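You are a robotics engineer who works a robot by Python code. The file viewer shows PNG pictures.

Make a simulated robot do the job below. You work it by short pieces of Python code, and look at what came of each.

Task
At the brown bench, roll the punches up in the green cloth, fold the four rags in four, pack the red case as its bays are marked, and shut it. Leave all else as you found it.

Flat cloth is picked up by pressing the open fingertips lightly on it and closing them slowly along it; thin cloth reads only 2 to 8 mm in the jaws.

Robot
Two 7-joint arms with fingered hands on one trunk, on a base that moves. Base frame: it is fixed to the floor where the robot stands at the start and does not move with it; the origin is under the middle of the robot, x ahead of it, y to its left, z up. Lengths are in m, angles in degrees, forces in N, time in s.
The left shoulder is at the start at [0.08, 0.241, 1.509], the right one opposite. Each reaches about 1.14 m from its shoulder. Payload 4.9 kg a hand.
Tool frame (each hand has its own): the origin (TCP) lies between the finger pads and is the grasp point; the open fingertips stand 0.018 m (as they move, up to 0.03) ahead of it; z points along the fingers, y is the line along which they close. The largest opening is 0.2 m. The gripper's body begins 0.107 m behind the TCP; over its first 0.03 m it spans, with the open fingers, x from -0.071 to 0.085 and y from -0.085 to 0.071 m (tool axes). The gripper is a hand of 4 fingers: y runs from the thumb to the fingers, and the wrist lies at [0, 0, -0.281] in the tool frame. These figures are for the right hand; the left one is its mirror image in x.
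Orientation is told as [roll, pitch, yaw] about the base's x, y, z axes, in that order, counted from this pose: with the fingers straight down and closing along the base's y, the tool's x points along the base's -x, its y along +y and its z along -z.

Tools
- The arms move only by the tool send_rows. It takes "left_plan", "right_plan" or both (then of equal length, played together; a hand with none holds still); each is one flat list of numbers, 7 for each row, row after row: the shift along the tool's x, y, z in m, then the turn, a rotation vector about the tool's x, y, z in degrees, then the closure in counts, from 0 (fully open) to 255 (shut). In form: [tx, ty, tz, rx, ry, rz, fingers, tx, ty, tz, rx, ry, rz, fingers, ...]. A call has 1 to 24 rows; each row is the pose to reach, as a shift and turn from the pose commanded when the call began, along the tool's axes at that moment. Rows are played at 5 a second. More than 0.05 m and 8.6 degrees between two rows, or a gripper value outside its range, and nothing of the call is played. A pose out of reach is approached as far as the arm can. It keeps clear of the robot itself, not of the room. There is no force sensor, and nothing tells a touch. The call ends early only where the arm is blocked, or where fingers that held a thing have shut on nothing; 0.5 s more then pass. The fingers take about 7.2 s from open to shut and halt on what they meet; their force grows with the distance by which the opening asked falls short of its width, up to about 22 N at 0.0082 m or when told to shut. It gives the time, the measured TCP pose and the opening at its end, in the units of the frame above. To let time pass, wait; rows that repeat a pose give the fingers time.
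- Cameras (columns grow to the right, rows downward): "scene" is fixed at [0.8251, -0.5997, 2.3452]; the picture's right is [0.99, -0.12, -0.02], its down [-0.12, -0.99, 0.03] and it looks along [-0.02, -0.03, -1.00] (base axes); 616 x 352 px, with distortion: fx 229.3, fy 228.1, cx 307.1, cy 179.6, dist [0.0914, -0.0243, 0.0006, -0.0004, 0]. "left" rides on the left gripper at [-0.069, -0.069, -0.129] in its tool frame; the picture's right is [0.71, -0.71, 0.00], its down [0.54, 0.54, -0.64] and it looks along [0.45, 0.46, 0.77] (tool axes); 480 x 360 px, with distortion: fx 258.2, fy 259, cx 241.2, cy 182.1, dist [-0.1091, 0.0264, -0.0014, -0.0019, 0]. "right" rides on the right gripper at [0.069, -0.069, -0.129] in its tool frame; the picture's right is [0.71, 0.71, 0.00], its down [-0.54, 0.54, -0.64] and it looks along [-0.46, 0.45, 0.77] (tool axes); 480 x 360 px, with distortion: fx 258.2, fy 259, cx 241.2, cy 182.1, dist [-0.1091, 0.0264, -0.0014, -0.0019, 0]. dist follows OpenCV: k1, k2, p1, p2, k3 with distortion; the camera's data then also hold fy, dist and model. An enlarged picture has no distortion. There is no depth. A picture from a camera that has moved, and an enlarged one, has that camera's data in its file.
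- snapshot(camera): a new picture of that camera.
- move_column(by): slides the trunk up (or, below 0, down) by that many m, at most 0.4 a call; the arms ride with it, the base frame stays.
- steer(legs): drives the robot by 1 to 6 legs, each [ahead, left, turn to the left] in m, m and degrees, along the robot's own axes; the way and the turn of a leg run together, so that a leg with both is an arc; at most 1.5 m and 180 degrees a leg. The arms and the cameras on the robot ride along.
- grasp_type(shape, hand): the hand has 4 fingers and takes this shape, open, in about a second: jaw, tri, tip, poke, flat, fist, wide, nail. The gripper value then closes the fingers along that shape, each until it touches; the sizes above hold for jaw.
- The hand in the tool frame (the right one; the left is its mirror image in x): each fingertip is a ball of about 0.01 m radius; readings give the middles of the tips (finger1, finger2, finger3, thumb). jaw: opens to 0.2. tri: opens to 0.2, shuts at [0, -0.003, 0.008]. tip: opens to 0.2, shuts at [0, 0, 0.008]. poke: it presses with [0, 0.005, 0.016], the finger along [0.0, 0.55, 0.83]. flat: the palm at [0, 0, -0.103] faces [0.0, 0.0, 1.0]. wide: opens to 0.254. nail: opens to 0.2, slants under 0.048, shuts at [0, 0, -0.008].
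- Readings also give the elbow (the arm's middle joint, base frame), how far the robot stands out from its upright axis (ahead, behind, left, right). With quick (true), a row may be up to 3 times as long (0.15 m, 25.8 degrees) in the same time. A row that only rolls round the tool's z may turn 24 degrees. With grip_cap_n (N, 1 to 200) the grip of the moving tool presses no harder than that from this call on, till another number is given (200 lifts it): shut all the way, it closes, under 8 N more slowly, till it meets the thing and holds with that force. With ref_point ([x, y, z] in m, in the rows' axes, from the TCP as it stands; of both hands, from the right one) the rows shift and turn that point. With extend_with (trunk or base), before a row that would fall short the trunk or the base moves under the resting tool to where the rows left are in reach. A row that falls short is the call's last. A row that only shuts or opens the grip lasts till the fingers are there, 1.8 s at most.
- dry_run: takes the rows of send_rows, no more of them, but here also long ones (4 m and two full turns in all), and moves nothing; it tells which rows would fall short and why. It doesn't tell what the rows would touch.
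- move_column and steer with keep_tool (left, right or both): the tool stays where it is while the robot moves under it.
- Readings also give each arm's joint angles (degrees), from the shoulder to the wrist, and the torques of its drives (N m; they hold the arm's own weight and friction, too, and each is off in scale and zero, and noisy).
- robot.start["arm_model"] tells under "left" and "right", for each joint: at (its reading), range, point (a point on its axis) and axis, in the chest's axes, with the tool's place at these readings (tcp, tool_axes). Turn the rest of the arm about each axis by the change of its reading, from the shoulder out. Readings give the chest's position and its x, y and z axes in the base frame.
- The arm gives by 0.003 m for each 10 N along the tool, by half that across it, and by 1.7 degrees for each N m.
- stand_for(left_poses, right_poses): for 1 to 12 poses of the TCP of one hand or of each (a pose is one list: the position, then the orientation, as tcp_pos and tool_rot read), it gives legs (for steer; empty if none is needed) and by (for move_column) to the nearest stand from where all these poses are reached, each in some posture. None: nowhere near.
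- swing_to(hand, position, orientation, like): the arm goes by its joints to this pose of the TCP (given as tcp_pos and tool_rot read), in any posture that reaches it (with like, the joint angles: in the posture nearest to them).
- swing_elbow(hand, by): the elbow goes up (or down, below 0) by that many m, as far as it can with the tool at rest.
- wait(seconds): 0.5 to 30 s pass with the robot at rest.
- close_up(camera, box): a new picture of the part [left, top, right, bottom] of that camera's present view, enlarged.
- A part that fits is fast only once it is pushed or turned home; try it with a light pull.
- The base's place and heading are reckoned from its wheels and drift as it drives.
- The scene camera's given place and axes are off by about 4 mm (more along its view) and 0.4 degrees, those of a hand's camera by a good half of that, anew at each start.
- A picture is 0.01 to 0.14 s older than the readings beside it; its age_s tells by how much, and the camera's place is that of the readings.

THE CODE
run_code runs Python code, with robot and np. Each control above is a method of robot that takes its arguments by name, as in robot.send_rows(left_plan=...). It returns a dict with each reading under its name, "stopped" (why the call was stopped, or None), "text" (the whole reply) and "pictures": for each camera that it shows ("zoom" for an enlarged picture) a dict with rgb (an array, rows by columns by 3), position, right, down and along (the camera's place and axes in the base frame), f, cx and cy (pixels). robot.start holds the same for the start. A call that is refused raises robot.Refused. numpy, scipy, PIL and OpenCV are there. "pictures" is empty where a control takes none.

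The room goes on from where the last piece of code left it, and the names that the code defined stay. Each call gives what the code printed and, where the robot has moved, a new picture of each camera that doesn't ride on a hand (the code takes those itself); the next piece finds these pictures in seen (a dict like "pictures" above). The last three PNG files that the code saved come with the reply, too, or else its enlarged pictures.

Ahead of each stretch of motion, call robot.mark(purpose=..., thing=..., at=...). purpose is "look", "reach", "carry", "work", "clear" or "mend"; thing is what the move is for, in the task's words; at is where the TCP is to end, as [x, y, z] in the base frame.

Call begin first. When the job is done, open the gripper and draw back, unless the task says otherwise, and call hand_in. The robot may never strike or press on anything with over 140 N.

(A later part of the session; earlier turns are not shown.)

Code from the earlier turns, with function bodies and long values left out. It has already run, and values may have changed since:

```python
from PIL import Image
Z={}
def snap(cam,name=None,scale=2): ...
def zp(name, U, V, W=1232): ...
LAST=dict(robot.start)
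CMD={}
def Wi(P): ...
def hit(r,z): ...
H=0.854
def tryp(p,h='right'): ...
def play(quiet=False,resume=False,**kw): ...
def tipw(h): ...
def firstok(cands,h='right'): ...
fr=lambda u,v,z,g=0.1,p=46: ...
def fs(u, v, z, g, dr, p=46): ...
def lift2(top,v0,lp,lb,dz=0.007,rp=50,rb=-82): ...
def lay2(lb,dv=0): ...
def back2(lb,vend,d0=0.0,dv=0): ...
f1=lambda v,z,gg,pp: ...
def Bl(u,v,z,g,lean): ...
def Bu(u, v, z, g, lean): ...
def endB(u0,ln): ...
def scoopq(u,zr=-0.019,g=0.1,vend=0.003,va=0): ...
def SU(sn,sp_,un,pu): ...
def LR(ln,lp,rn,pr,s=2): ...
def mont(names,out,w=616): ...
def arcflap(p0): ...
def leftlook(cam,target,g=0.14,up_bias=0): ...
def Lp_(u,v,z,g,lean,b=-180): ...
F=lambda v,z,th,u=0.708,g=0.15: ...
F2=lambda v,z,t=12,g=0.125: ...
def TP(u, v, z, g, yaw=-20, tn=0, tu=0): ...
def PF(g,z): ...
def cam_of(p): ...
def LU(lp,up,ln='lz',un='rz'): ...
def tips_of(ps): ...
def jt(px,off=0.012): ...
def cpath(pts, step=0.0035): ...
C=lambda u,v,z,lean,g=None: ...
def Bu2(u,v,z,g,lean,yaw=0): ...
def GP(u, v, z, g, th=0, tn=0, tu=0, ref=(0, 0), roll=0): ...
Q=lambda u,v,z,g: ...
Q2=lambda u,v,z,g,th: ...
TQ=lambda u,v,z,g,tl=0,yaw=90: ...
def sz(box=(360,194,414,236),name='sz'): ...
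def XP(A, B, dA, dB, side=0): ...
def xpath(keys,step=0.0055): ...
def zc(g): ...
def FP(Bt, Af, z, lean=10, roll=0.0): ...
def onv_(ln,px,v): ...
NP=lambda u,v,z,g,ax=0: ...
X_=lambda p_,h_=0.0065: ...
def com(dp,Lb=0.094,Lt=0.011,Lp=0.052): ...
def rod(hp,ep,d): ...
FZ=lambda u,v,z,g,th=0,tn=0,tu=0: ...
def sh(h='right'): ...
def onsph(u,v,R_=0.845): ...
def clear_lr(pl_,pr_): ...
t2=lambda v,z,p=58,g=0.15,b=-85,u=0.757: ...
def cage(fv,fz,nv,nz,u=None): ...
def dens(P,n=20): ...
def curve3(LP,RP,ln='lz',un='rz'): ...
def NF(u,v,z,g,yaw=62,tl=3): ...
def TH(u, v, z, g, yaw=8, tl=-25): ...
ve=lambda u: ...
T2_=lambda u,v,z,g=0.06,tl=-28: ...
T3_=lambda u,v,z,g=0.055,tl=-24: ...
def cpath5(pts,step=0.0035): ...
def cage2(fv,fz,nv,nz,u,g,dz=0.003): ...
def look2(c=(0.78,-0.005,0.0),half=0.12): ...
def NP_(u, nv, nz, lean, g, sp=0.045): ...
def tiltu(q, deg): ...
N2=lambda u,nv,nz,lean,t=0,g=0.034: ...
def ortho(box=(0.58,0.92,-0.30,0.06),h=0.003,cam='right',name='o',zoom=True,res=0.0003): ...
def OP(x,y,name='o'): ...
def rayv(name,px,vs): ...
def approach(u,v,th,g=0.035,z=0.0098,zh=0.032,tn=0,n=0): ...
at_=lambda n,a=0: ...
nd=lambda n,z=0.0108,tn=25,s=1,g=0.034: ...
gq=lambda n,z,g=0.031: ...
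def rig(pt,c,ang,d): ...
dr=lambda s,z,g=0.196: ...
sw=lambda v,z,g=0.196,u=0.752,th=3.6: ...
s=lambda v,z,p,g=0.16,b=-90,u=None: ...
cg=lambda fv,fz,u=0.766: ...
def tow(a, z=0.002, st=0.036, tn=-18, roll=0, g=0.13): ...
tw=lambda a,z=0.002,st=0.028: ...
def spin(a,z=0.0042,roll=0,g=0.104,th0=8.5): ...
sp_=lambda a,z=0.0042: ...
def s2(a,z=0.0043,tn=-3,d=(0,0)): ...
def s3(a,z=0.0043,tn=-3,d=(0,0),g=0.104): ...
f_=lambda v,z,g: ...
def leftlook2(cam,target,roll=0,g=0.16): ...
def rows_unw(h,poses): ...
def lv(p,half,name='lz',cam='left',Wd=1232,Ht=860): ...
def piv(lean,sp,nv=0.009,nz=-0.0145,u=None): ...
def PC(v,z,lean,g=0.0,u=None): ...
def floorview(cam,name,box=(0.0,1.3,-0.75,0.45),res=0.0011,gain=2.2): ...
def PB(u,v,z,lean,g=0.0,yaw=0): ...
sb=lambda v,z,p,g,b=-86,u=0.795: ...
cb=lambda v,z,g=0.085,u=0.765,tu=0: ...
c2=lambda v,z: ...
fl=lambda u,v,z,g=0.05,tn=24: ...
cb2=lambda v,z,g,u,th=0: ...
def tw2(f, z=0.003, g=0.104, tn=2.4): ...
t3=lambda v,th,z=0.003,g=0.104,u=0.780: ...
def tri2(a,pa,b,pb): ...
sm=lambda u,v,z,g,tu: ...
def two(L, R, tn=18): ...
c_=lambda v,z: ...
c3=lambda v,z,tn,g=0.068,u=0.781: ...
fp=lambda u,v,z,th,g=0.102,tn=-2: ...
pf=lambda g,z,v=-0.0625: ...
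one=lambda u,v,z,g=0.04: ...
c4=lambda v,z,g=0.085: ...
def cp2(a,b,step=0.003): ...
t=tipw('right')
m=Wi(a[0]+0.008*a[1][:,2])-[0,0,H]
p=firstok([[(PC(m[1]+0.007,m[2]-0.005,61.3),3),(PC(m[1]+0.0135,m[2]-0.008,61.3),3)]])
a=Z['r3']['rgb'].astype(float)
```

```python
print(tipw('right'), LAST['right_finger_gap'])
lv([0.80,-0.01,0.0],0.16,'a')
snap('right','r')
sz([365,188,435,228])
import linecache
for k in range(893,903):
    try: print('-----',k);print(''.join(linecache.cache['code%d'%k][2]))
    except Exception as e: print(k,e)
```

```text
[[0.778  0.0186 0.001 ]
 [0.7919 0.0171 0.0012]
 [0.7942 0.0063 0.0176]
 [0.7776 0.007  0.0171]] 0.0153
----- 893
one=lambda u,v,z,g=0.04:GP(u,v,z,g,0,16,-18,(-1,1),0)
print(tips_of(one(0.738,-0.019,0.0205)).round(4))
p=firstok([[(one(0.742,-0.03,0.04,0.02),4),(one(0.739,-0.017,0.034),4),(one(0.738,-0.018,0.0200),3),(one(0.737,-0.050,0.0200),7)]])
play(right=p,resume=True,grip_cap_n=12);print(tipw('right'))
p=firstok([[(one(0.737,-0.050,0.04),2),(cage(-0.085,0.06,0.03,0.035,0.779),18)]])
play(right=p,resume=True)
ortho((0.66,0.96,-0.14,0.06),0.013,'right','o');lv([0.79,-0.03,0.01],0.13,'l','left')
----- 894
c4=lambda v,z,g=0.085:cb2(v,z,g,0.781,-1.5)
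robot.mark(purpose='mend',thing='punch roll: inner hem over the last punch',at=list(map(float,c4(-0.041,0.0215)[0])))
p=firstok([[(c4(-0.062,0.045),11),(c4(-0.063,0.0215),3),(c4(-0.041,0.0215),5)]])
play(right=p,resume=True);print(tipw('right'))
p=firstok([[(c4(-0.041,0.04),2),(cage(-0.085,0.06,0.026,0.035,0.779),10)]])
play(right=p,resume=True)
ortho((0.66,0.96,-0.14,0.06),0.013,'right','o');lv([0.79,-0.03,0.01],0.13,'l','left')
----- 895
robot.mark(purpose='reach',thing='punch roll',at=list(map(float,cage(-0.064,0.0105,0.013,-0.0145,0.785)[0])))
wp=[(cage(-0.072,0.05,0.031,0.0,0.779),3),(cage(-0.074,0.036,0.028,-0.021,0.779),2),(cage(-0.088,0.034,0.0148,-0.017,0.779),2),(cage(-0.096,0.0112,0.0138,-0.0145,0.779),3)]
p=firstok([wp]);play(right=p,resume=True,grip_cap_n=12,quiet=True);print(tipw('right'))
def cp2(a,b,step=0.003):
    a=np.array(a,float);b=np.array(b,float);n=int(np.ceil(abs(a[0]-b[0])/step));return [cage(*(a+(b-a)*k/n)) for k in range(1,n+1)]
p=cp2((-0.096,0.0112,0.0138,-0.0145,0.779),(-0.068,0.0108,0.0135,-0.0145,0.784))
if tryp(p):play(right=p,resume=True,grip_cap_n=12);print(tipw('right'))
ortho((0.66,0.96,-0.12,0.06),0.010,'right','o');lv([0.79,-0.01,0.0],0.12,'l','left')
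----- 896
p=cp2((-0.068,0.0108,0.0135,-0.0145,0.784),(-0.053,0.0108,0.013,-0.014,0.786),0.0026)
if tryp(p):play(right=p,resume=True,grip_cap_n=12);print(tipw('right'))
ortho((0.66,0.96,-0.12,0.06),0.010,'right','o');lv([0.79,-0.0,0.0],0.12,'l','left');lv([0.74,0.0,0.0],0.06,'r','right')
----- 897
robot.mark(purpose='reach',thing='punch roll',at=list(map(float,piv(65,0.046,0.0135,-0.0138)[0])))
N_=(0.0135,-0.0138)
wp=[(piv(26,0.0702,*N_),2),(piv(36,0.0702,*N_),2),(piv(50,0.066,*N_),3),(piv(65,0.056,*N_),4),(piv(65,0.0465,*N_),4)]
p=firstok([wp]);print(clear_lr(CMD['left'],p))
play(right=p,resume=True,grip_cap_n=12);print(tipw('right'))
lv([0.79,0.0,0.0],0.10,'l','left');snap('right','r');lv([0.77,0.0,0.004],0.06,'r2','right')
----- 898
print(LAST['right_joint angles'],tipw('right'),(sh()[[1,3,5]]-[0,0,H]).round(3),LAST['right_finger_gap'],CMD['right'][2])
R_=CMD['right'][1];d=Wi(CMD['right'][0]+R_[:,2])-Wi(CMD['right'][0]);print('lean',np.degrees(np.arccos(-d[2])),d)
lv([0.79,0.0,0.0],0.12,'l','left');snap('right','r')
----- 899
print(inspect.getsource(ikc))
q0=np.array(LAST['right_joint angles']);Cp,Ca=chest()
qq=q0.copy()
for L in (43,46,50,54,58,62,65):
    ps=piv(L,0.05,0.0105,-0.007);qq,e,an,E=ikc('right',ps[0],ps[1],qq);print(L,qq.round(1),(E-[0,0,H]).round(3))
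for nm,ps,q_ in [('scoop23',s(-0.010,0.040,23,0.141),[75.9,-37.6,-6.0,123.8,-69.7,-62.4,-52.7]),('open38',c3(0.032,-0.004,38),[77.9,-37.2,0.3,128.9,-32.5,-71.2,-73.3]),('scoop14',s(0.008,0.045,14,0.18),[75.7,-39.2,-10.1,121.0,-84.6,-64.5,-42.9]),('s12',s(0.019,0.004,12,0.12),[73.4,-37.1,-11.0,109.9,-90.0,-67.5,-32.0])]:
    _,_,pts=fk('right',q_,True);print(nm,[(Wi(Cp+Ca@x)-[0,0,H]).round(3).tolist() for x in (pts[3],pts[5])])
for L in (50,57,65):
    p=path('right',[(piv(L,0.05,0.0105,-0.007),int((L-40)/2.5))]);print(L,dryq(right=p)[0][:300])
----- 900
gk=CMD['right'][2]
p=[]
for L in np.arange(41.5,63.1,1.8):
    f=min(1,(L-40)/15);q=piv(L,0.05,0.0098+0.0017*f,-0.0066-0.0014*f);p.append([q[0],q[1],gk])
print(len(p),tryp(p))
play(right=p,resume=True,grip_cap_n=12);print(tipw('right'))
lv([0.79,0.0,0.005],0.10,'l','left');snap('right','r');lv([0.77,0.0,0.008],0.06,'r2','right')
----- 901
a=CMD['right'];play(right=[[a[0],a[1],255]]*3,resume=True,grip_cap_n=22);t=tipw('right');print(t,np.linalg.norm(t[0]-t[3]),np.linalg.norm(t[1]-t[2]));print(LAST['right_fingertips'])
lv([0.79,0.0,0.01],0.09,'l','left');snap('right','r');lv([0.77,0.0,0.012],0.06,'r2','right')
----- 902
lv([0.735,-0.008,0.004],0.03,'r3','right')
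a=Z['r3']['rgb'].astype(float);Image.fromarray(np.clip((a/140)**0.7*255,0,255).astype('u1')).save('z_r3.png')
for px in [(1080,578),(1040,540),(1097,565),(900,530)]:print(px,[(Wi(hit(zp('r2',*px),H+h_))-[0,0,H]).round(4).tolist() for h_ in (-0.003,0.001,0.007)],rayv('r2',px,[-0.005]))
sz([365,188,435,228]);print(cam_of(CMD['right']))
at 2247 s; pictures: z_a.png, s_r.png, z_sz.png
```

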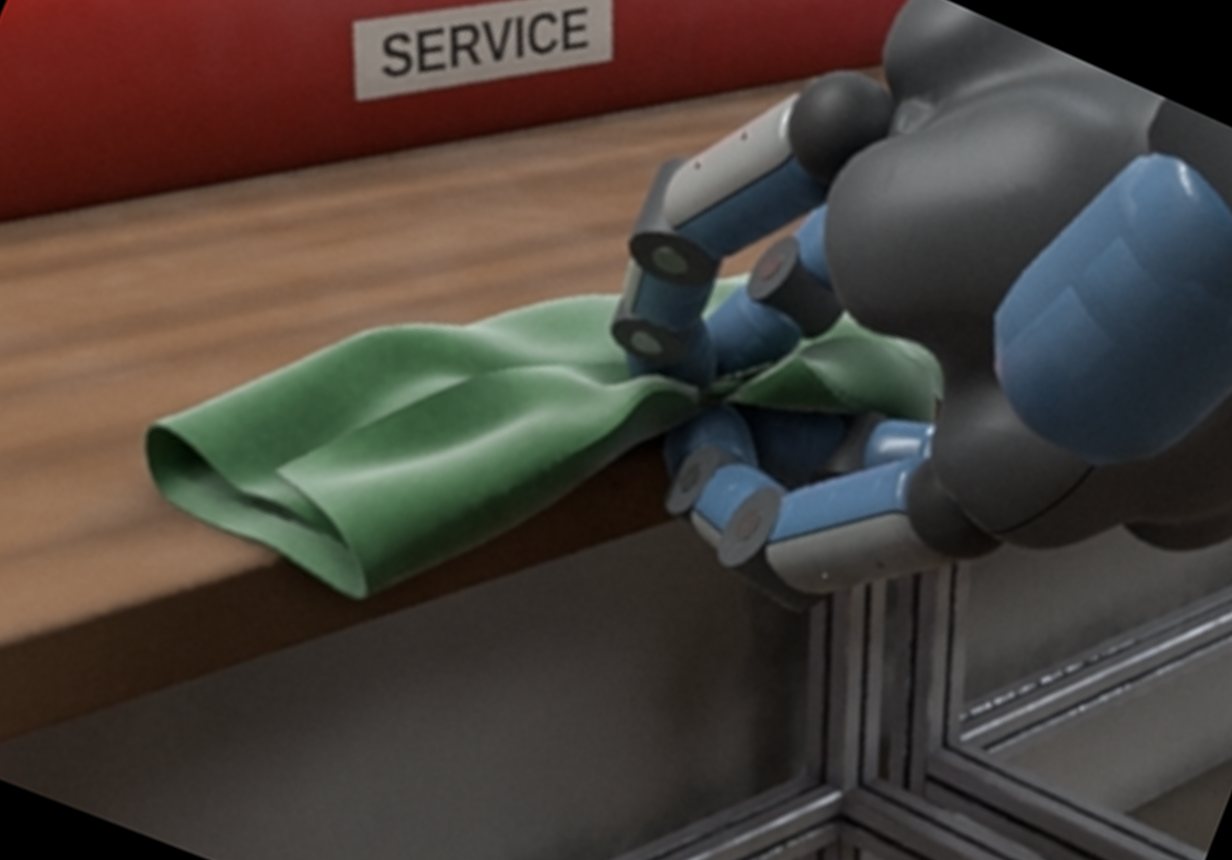

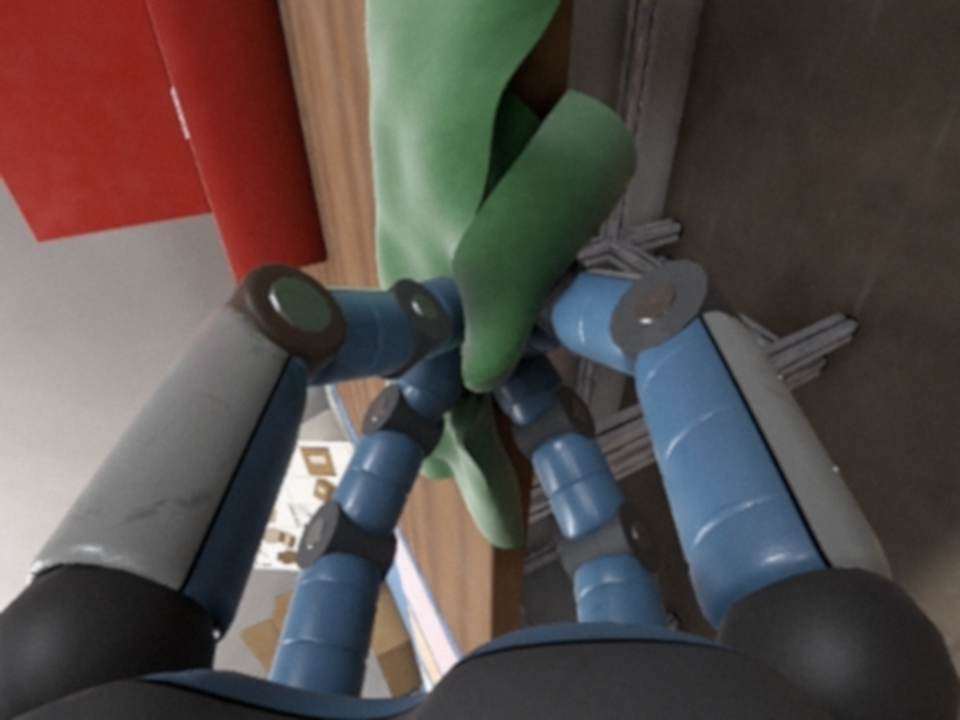

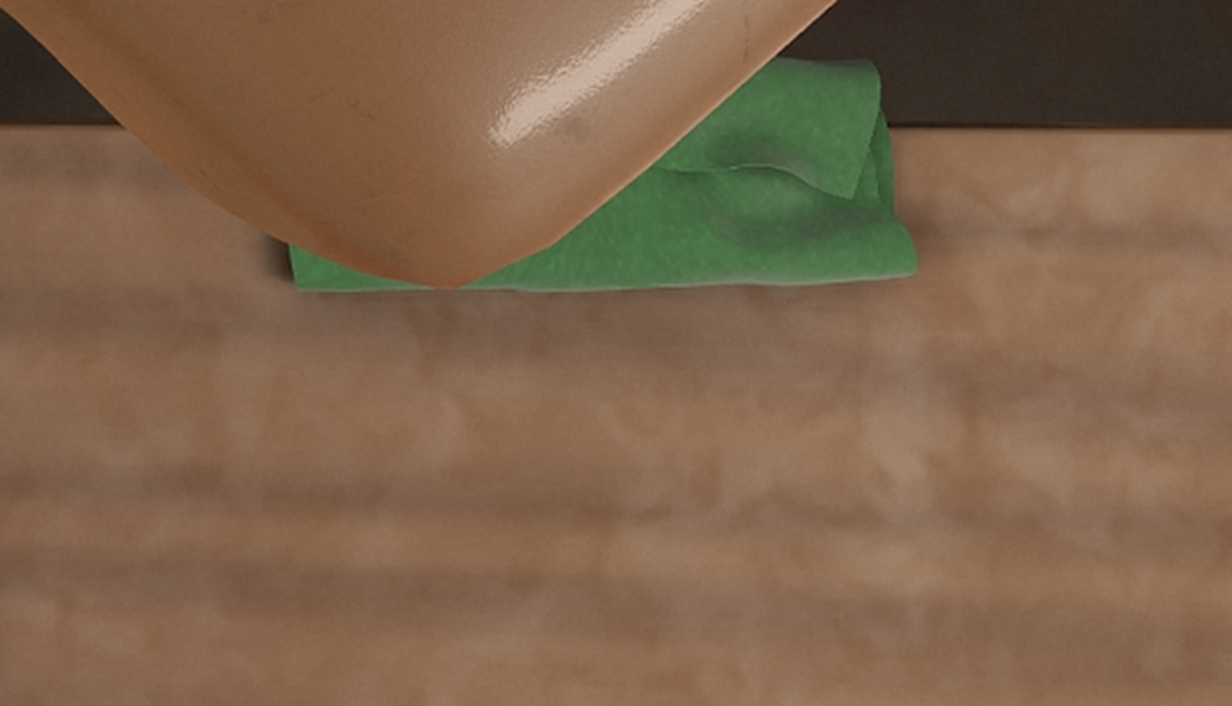

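```python
ks=sorted(int(k[4:]) for k in linecache.cache if k.startswith('code') and k[4:].isdigit())
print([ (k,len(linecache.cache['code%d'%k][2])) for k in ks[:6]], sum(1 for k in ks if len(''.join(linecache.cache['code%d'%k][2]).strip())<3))
srcs=[''.join(linecache.cache['code%d'%k][2]) for k in ks];print('distinct',len(set(srcs)));print(repr(srcs[0][:200]),repr(srcs[1][:200]),repr(srcs[2][:200]))
for k in ks:
    if 740<k<890 and 'PC(' in srcs[k] and 'play(' in srcs[k]:print('-----',k);print(srcs[k][:900]);print('  next:',srcs[k+1][:500])
robot.mark(purpose='mend',thing='punch roll: let go of the cloth to take it anew',at=list(map(float,cage(0.03,0.045,0.062,-0.03)[0])))
wp=[(cage(0.005,0.027,0.021,-0.006),4),(cage(0.008,0.036,0.030,-0.020),4),(cage(0.035,0.042,0.062,-0.030),5)]
p=firstok([wp]);print(clear_lr(CMD['left'],p))
play(right=p,resume=True,grip_cap_n=12);print(tipw('right'))
lv([0.80,-0.01,-0.005],0.15,'a');snap('right','r')
```

```text
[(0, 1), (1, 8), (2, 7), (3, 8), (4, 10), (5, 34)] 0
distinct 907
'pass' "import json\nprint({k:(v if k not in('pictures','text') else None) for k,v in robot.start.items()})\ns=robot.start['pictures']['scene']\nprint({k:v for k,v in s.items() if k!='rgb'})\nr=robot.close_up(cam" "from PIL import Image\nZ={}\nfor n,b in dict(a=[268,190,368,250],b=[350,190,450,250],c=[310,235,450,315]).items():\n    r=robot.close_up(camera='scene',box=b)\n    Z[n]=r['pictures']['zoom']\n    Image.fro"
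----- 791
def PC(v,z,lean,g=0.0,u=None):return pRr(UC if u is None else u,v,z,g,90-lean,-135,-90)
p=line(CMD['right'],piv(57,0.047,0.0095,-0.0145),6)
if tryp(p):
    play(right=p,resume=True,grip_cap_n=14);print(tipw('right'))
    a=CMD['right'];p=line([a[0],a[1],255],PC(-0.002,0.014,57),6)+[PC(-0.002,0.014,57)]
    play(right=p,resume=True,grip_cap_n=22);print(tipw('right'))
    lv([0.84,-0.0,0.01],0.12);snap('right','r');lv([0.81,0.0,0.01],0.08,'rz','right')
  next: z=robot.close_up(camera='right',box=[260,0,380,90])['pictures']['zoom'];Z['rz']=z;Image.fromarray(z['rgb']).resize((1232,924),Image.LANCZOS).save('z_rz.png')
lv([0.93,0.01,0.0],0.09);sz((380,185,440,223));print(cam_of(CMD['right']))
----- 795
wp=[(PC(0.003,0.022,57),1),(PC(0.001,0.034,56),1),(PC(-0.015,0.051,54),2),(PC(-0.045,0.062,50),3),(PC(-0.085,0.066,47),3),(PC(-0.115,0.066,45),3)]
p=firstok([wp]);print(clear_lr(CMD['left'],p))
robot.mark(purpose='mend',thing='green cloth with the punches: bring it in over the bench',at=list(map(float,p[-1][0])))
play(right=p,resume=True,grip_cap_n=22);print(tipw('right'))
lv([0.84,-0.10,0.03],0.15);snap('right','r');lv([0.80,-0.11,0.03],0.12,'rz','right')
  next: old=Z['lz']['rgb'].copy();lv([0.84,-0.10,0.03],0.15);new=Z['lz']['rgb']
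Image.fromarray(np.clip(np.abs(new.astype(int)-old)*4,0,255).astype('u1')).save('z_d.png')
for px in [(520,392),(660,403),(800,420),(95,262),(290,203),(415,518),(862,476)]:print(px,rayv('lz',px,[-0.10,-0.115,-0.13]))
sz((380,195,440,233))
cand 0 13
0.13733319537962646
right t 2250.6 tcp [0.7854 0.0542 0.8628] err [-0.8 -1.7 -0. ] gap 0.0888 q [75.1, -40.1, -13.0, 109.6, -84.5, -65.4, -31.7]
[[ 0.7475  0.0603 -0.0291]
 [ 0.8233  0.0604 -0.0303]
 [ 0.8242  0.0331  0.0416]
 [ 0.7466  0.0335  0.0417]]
at 2252 s; pictures: scene, z_a.png, s_r.png
```

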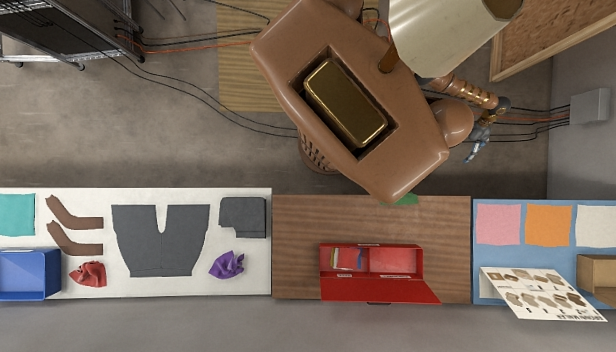

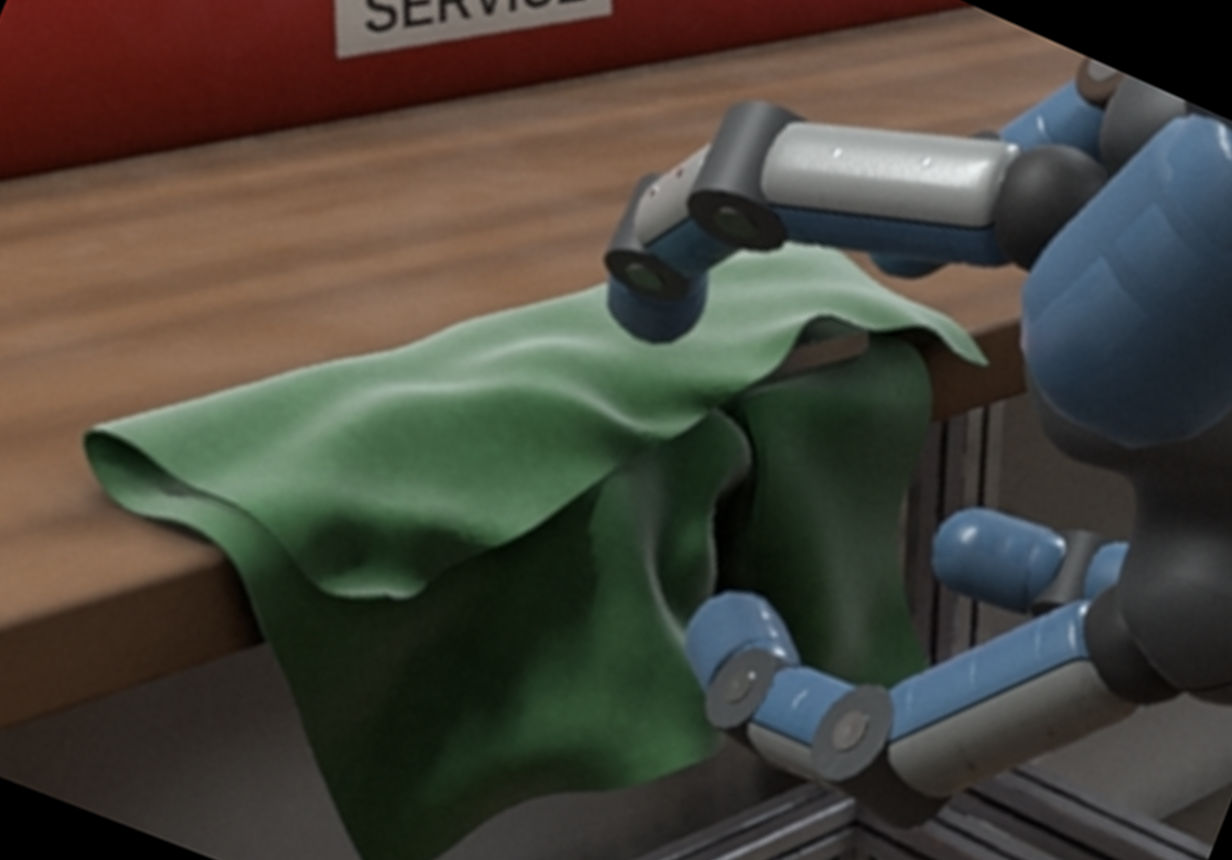

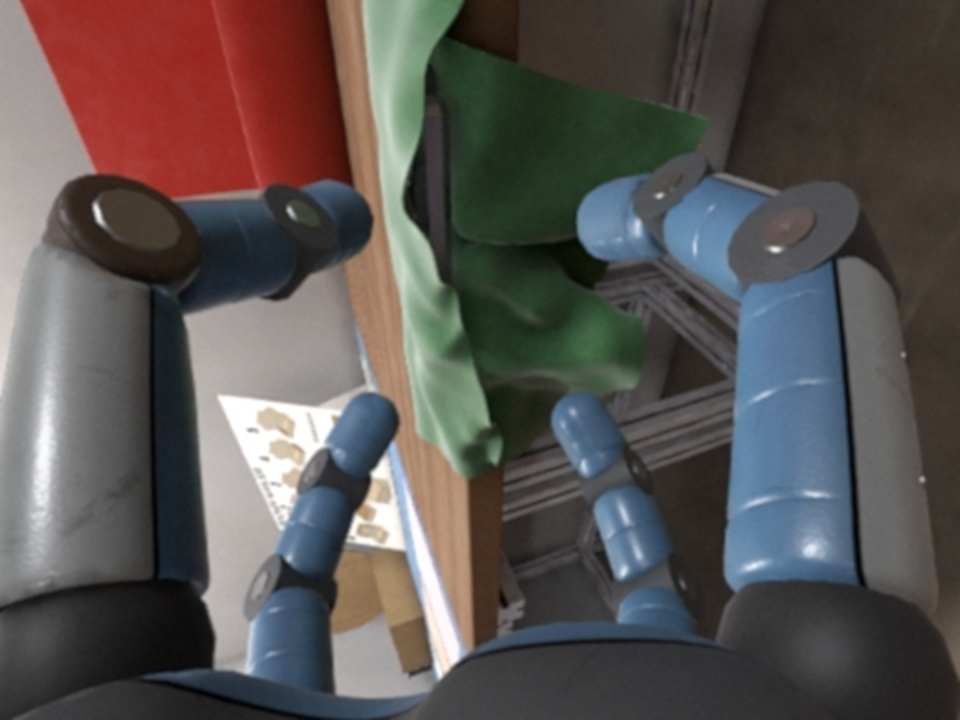

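```python
for px in [(354,60),(320,192)]:print('hem',rayv('r',px,[-0.005,0.005,0.015]))
for px in [(216,50),(219,130)]:print('P1',[(Wi(hit(Z['r'],*px,H+h_) if False else hit(zp('r',*px),H+h_))-[0,0,H]).round(4).tolist() for h_ in (0.005,)]) if False else print('P1',rayv('r',px,[-0.004,-0.008,-0.012]))
U0=0.803
wp=[(s(0.06,-0.075,14,0.15),8),(s(0.04,-0.096,12,0.16),3),(s(-0.013,-0.094,12,0.16),4),(s(-0.013,-0.056,12,0.128),7),(s(-0.002,-0.049,12,0.124),2),(s(0.011,-0.044,12,0.12),2),(s(0.013,-0.016,12,0.12),3),(s(0.019,0.004,12,0.12),3),(s(0.017,0.023,13,0.128),3),(s(0.005,0.034,17,0.135),3),(s(-0.010,0.040,23,0.141),3)]
robot.mark(purpose='work',thing='green cloth: outer flap over the punches',at=list(map(float,wp[-1][0][0])))
p=firstok([wp]);c_=clear_lr(CMD['left'],p);print(c_)
if p and c_>0.05:play(right=p,resume=True,grip_cap_n=12);print(tipw('right'))
lv([0.80,-0.02,0.01],0.15,'a');snap('right','r');sz([365,188,435,228])
```

```text
hem [[0.708, -0.005, 0.051], [0.707, 0.005, 0.051], [0.705, 0.015, 0.051]]
hem [[0.736, -0.005, 0.065], [0.733, 0.005, 0.065], [0.73, 0.015, 0.064]]
P1 [[0.703, -0.004, 0.079], [0.703, -0.008, 0.079], [0.704, -0.012, 0.08]]
P1 [[0.719, -0.004, 0.083], [0.719, -0.008, 0.084], [0.72, -0.012, 0.085]]
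cand 0 41
0.12014343247969408
right t 2260.8 tcp [ 0.8024 -0.0261  0.9492] err [-0.8 -1.2  0. ] gap 0.1404 q [77.3, -37.7, -6.4, 123.8, -69.8, -61.7, -53.2]
[[ 0.7462 -0.0114  0.0394]
 [ 0.8599 -0.0118  0.0407]
 [ 0.8586 -0.0562  0.1443]
 [ 0.7452 -0.0555  0.144 ]]
at 2261 s; pictures: scene, z_a.png, s_r.png, z_sz.png
```

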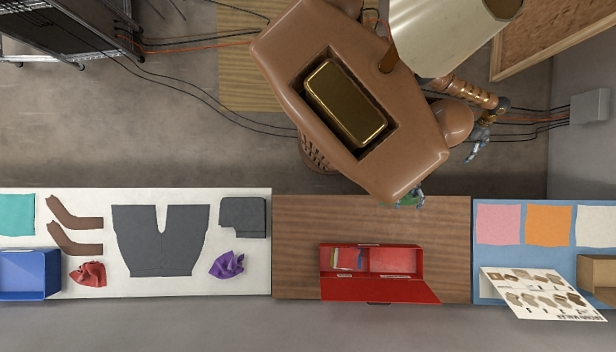

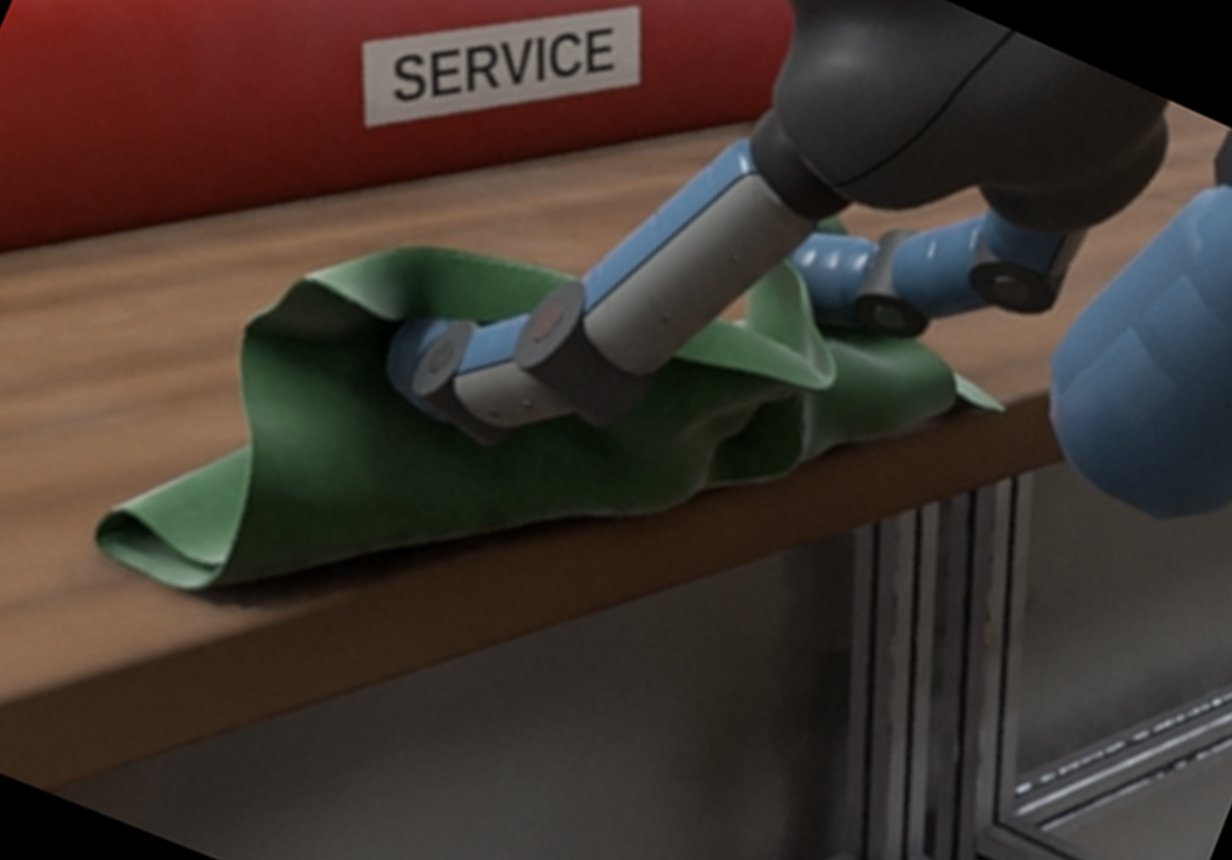

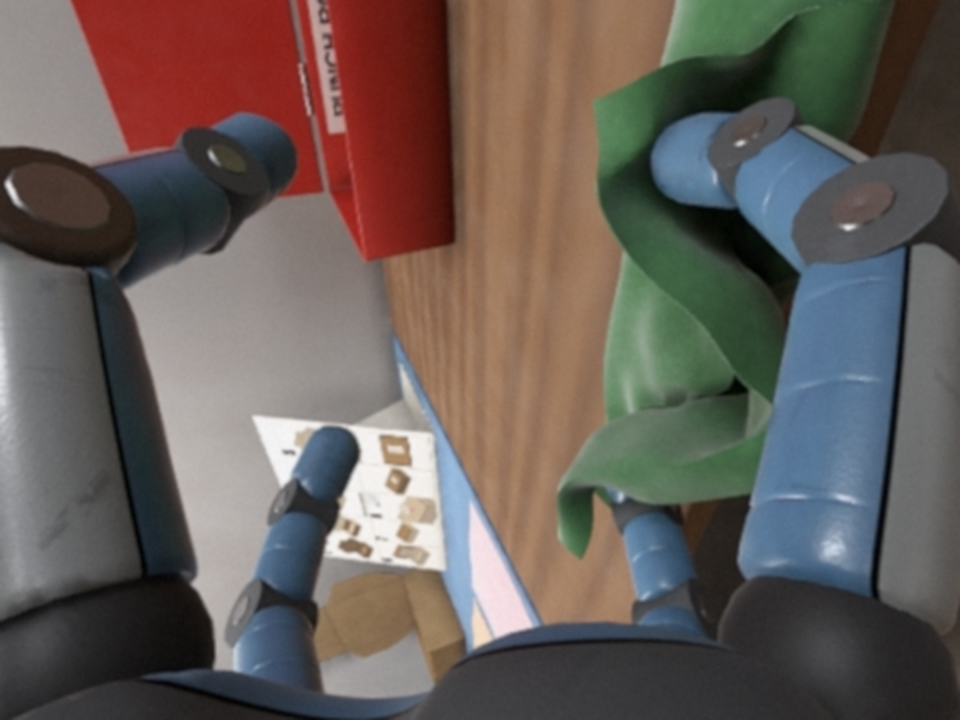

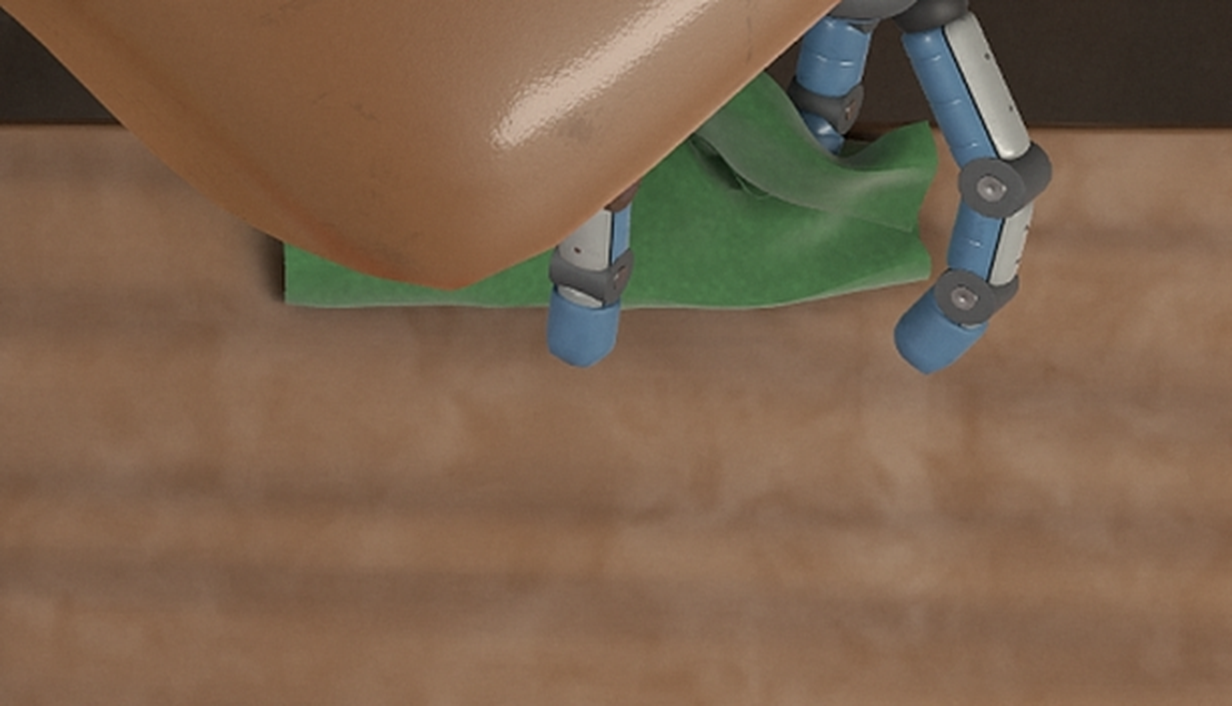

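```python
wp=[(s(-0.024,0.038,28,0.147),3),(s(-0.040,0.033,33,0.152),3),(s(-0.052,0.031,36,0.155),2),(s(-0.054,0.06,38,0.15),2),(s(-0.02,0.075,38,0.14),3)]
p=firstok([wp]);c_=clear_lr(CMD['left'],p);print(c_)
if p and c_>0.05:play(right=p,resume=True,grip_cap_n=12);print(tipw('right'))
lv([0.80,-0.02,0.01],0.15,'a');ortho((0.66,0.96,-0.12,0.06),0.014,'right','o');sz([365,188,435,228])
```

```text
cand 0 13
0.1400996411308452
right t 2264.4 tcp [ 0.8021 -0.0492  0.9787] err [-1.  -0.8  0.5] gap 0.1389 q [78.0, -33.7, 0.4, 135.1, -42.2, -70.7, -77.5]
[[ 0.7465 -0.0218  0.0758]
 [ 0.8576 -0.0205  0.0764]
 [ 0.8581 -0.0906  0.1636]
 [ 0.7451 -0.0907  0.1641]]
at 2264 s; pictures: scene, z_a.png, z_o.png, z_sz.png
```

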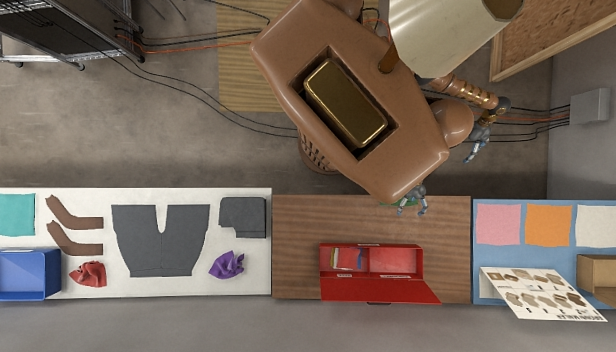

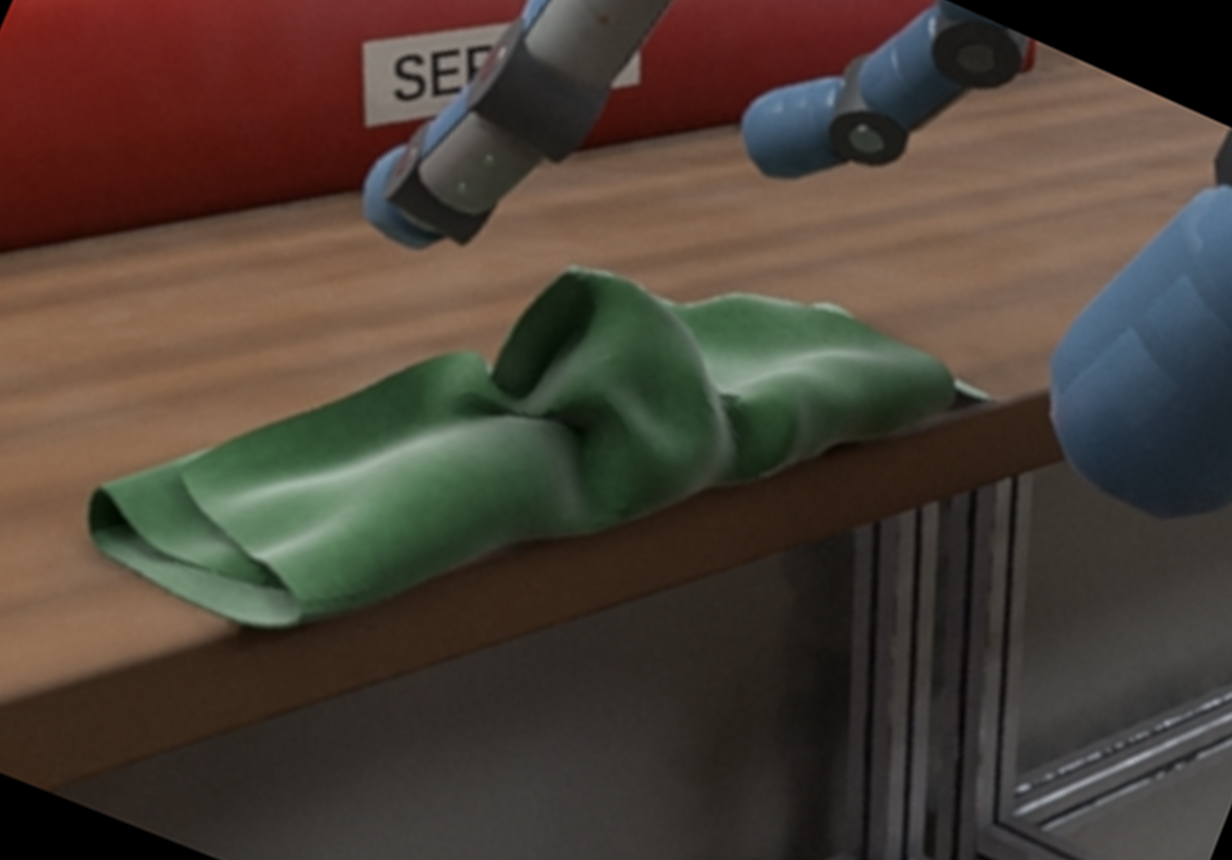

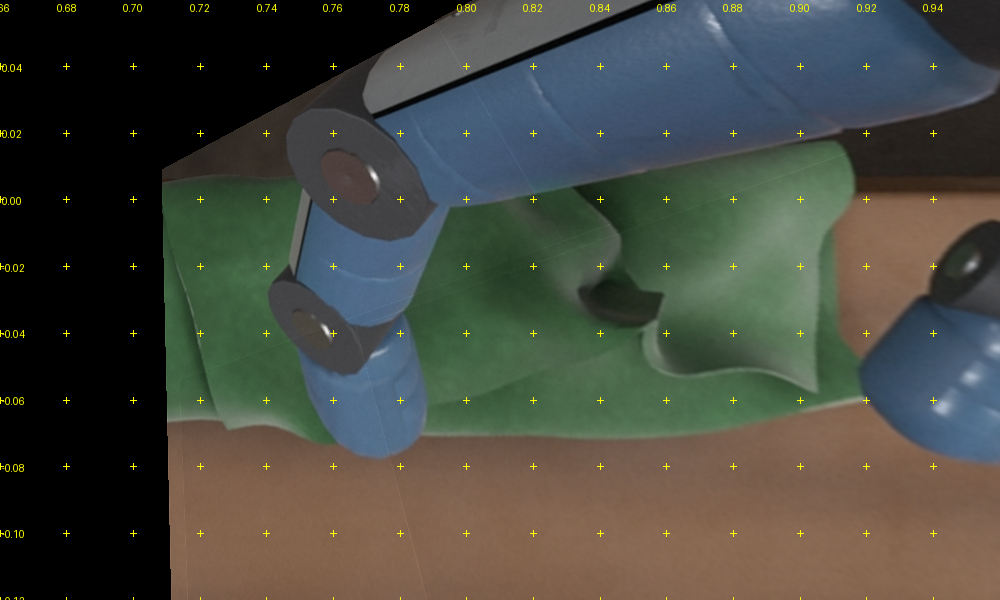

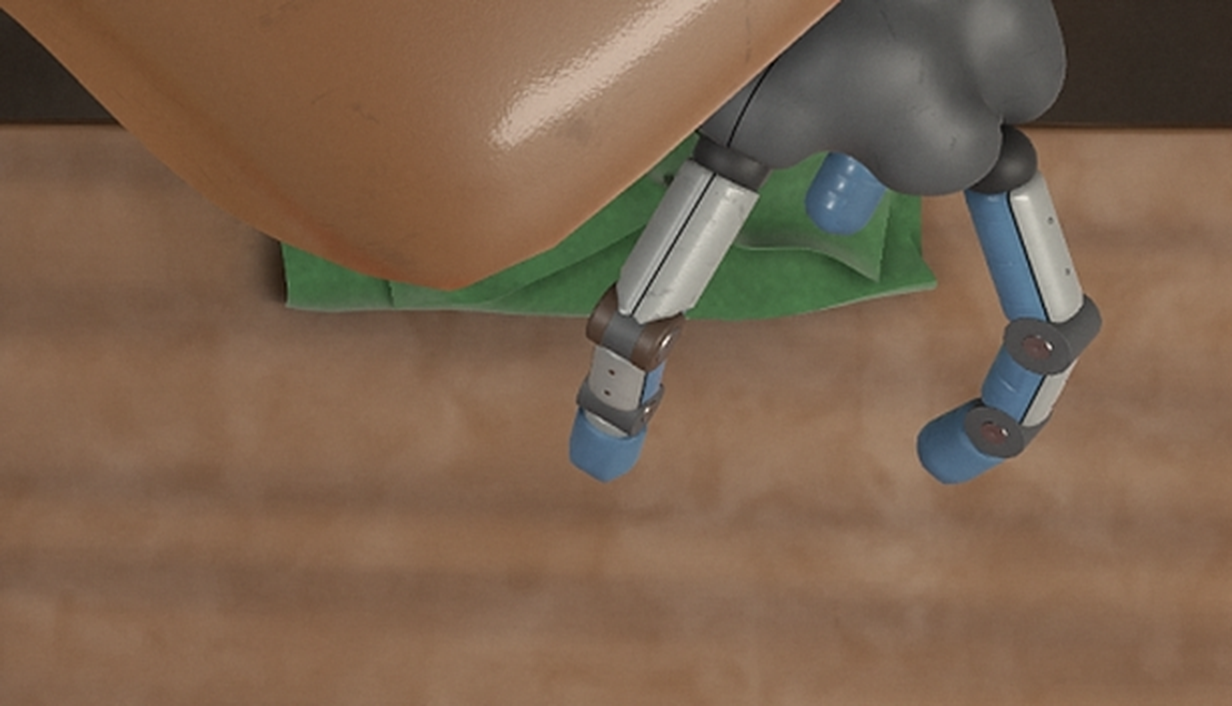

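```python
c4=lambda v,z,g=0.075:cb2(v,z,g,0.776,0)
robot.mark(purpose='work',thing='green cloth: draw the far fold tight round the punches',at=list(map(float,c4(-0.038,0.0215)[0])))
p=firstok([[(c4(-0.05,0.065,0.10),8),(c4(-0.057,0.04),5),(c4(-0.057,0.0218),3),(c4(-0.039,0.0218),5)]])
play(right=p,resume=True,grip_cap_n=12);print(tipw('right'))
p=firstok([[(c4(-0.040,0.055),3),(cage(-0.085,0.075,0.03,0.05,0.783),12)]])
play(right=p,resume=True)
ortho((0.66,0.96,-0.12,0.06),0.012,'right','o');lv([0.80,-0.02,0.01],0.15,'a');lv([0.715,-0.02,0.004],0.06,'r2','right')
```

```text
cand 0 21
right t 2268.9 tcp [ 0.7752 -0.0694  0.8948] err [-1.  -1.2  1.1] gap 0.0753 q [84.0, -19.5, 16.9, 127.1, -4.0, -93.0, -102.4]
[[ 0.7417 -0.04    0.023 ]
 [ 0.8081 -0.0409  0.0229]
 [ 0.8082 -0.1042  0.0438]
 [ 0.7411 -0.1049  0.043 ]]
cand 0 15
right t 2272.4 tcp [ 0.7824 -0.0271  0.9243] err [-0.8 -1.2 -0. ] gap 0.1437 q [84.4, -19.4, 14.9, 132.4, -2.2, -103.1, -101.1]
at 2272 s; pictures: scene, z_o.png, z_a.png, z_r2.png
```

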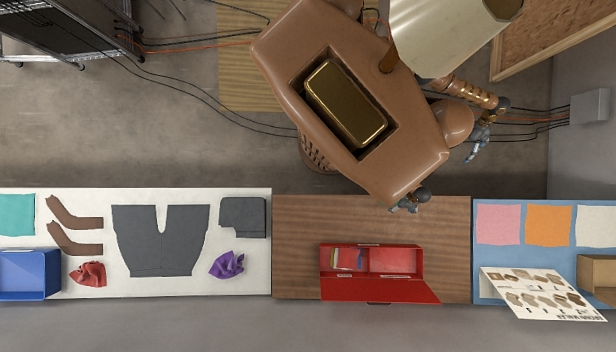

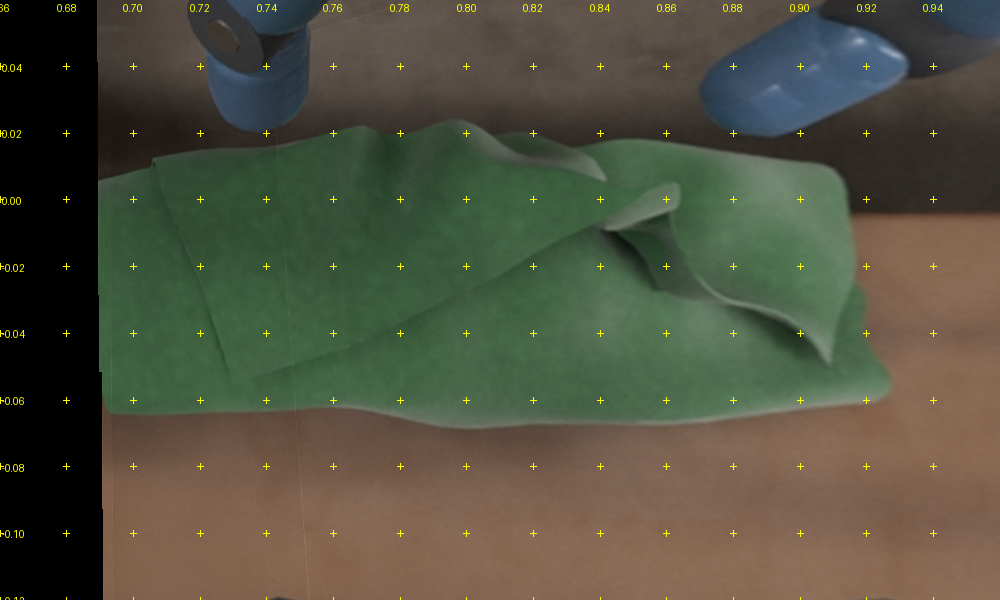

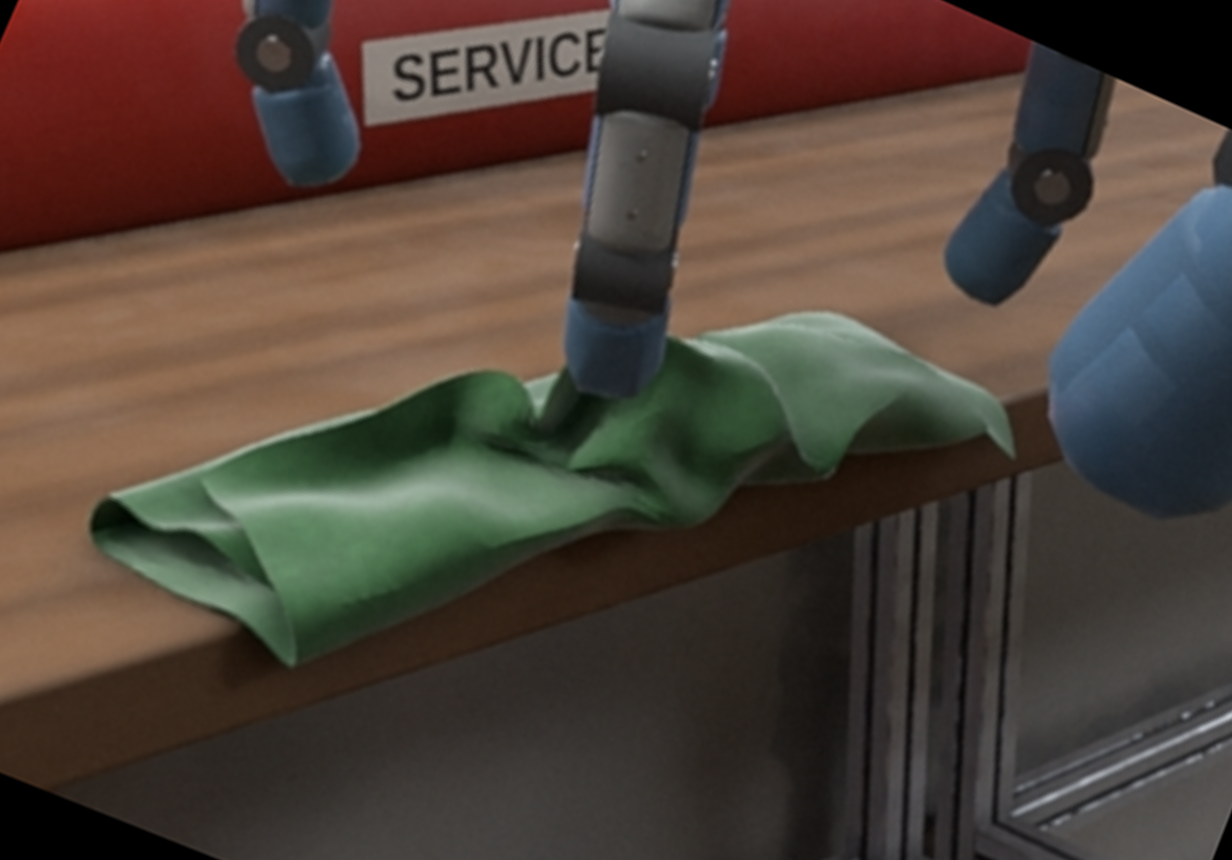

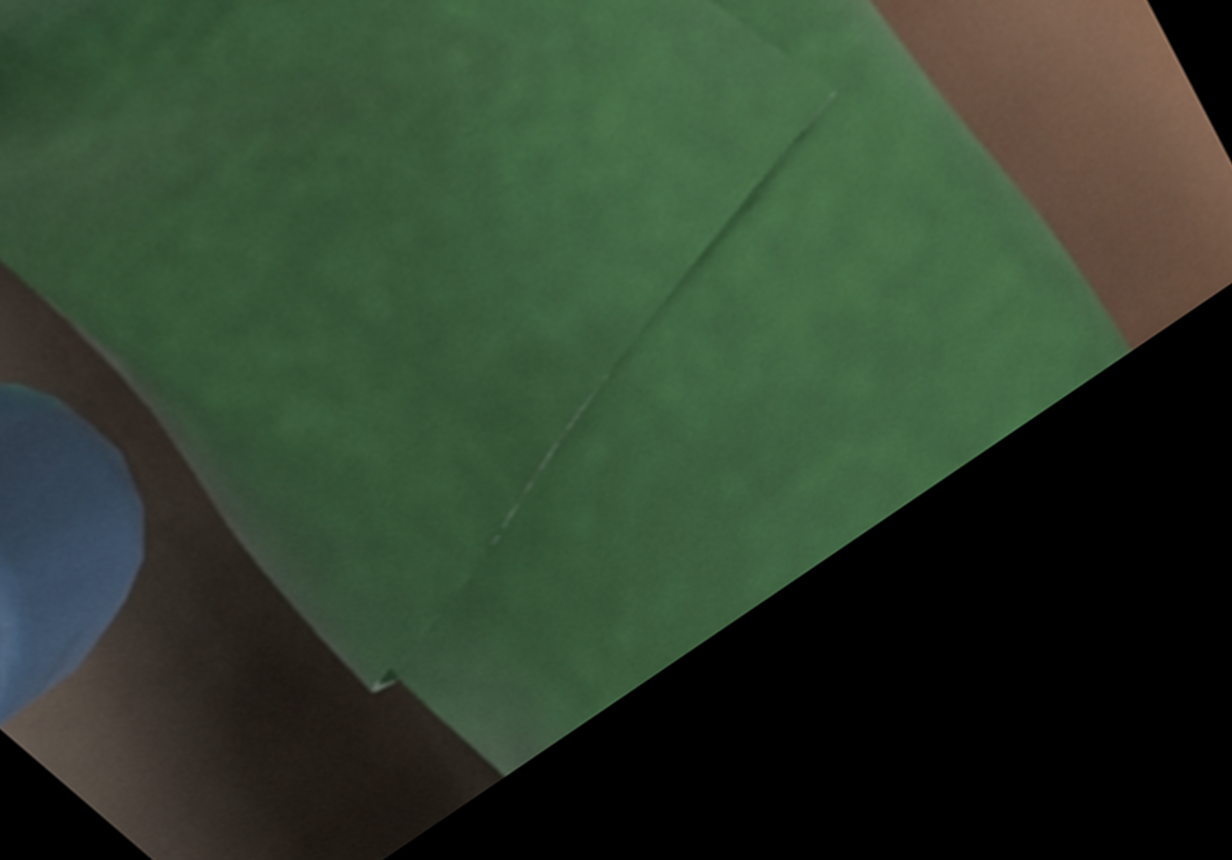

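```python
robot.mark(purpose='reach',thing='punch roll',at=list(map(float,cage(-0.0505,0.0108,0.0118,-0.0147,0.786)[0])))
wp=[(cage(-0.070,0.052,0.037,0.0,0.781),4),(cage(-0.071,0.036,0.032,-0.021,0.781),3),(cage(-0.083,0.032,0.0148,-0.018,0.781),3),(cage(-0.084,0.0112,0.0135,-0.0147,0.781),4)]
p=firstok([wp]);play(right=p,resume=True,grip_cap_n=12,quiet=True);print(tipw('right'))
p=cp2((-0.084,0.0112,0.0135,-0.0147,0.781),(-0.054,0.0108,0.0122,-0.0147,0.786),0.0027)
if tryp(p):play(right=p,resume=True,grip_cap_n=12);print(tipw('right'),LAST['right_fingertips'],0.2*(1-CMD['right'][2]/255))
ortho((0.66,0.96,-0.12,0.06),0.010,'right','o');lv([0.79,-0.0,0.0],0.13,'l','left');lv([0.74,0.0,0.0],0.06,'r','right')
```

```text
cand 0 14
[[ 0.7299  0.0125 -0.0154]
 [ 0.8305  0.0117 -0.0145]
 [ 0.8292 -0.0851  0.0117]
 [ 0.7297 -0.0857  0.012 ]]
right t 2278.6 tcp [ 0.7849 -0.0199  0.8604] err [-1.3 -1.7  0.9] gap 0.0816 q [81.0, -27.1, 10.6, 126.8, -9.4, -84.2, -92.4]
[[ 0.7486  0.0115 -0.014 ]
 [ 0.8223  0.0111 -0.0145]
 [ 0.8208 -0.0564  0.0117]
 [ 0.7498 -0.0551  0.0119]] [[0.0516, 0.0, 0.0076], [-0.0005, 0.0522, 0.0082], [-0.0508, 0.0001, 0.0084], [0.0, -0.0495, 0.0077]] 0.08132636742153082
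at 2279 s; pictures: scene, z_o.png, z_l.png, z_r.png
```

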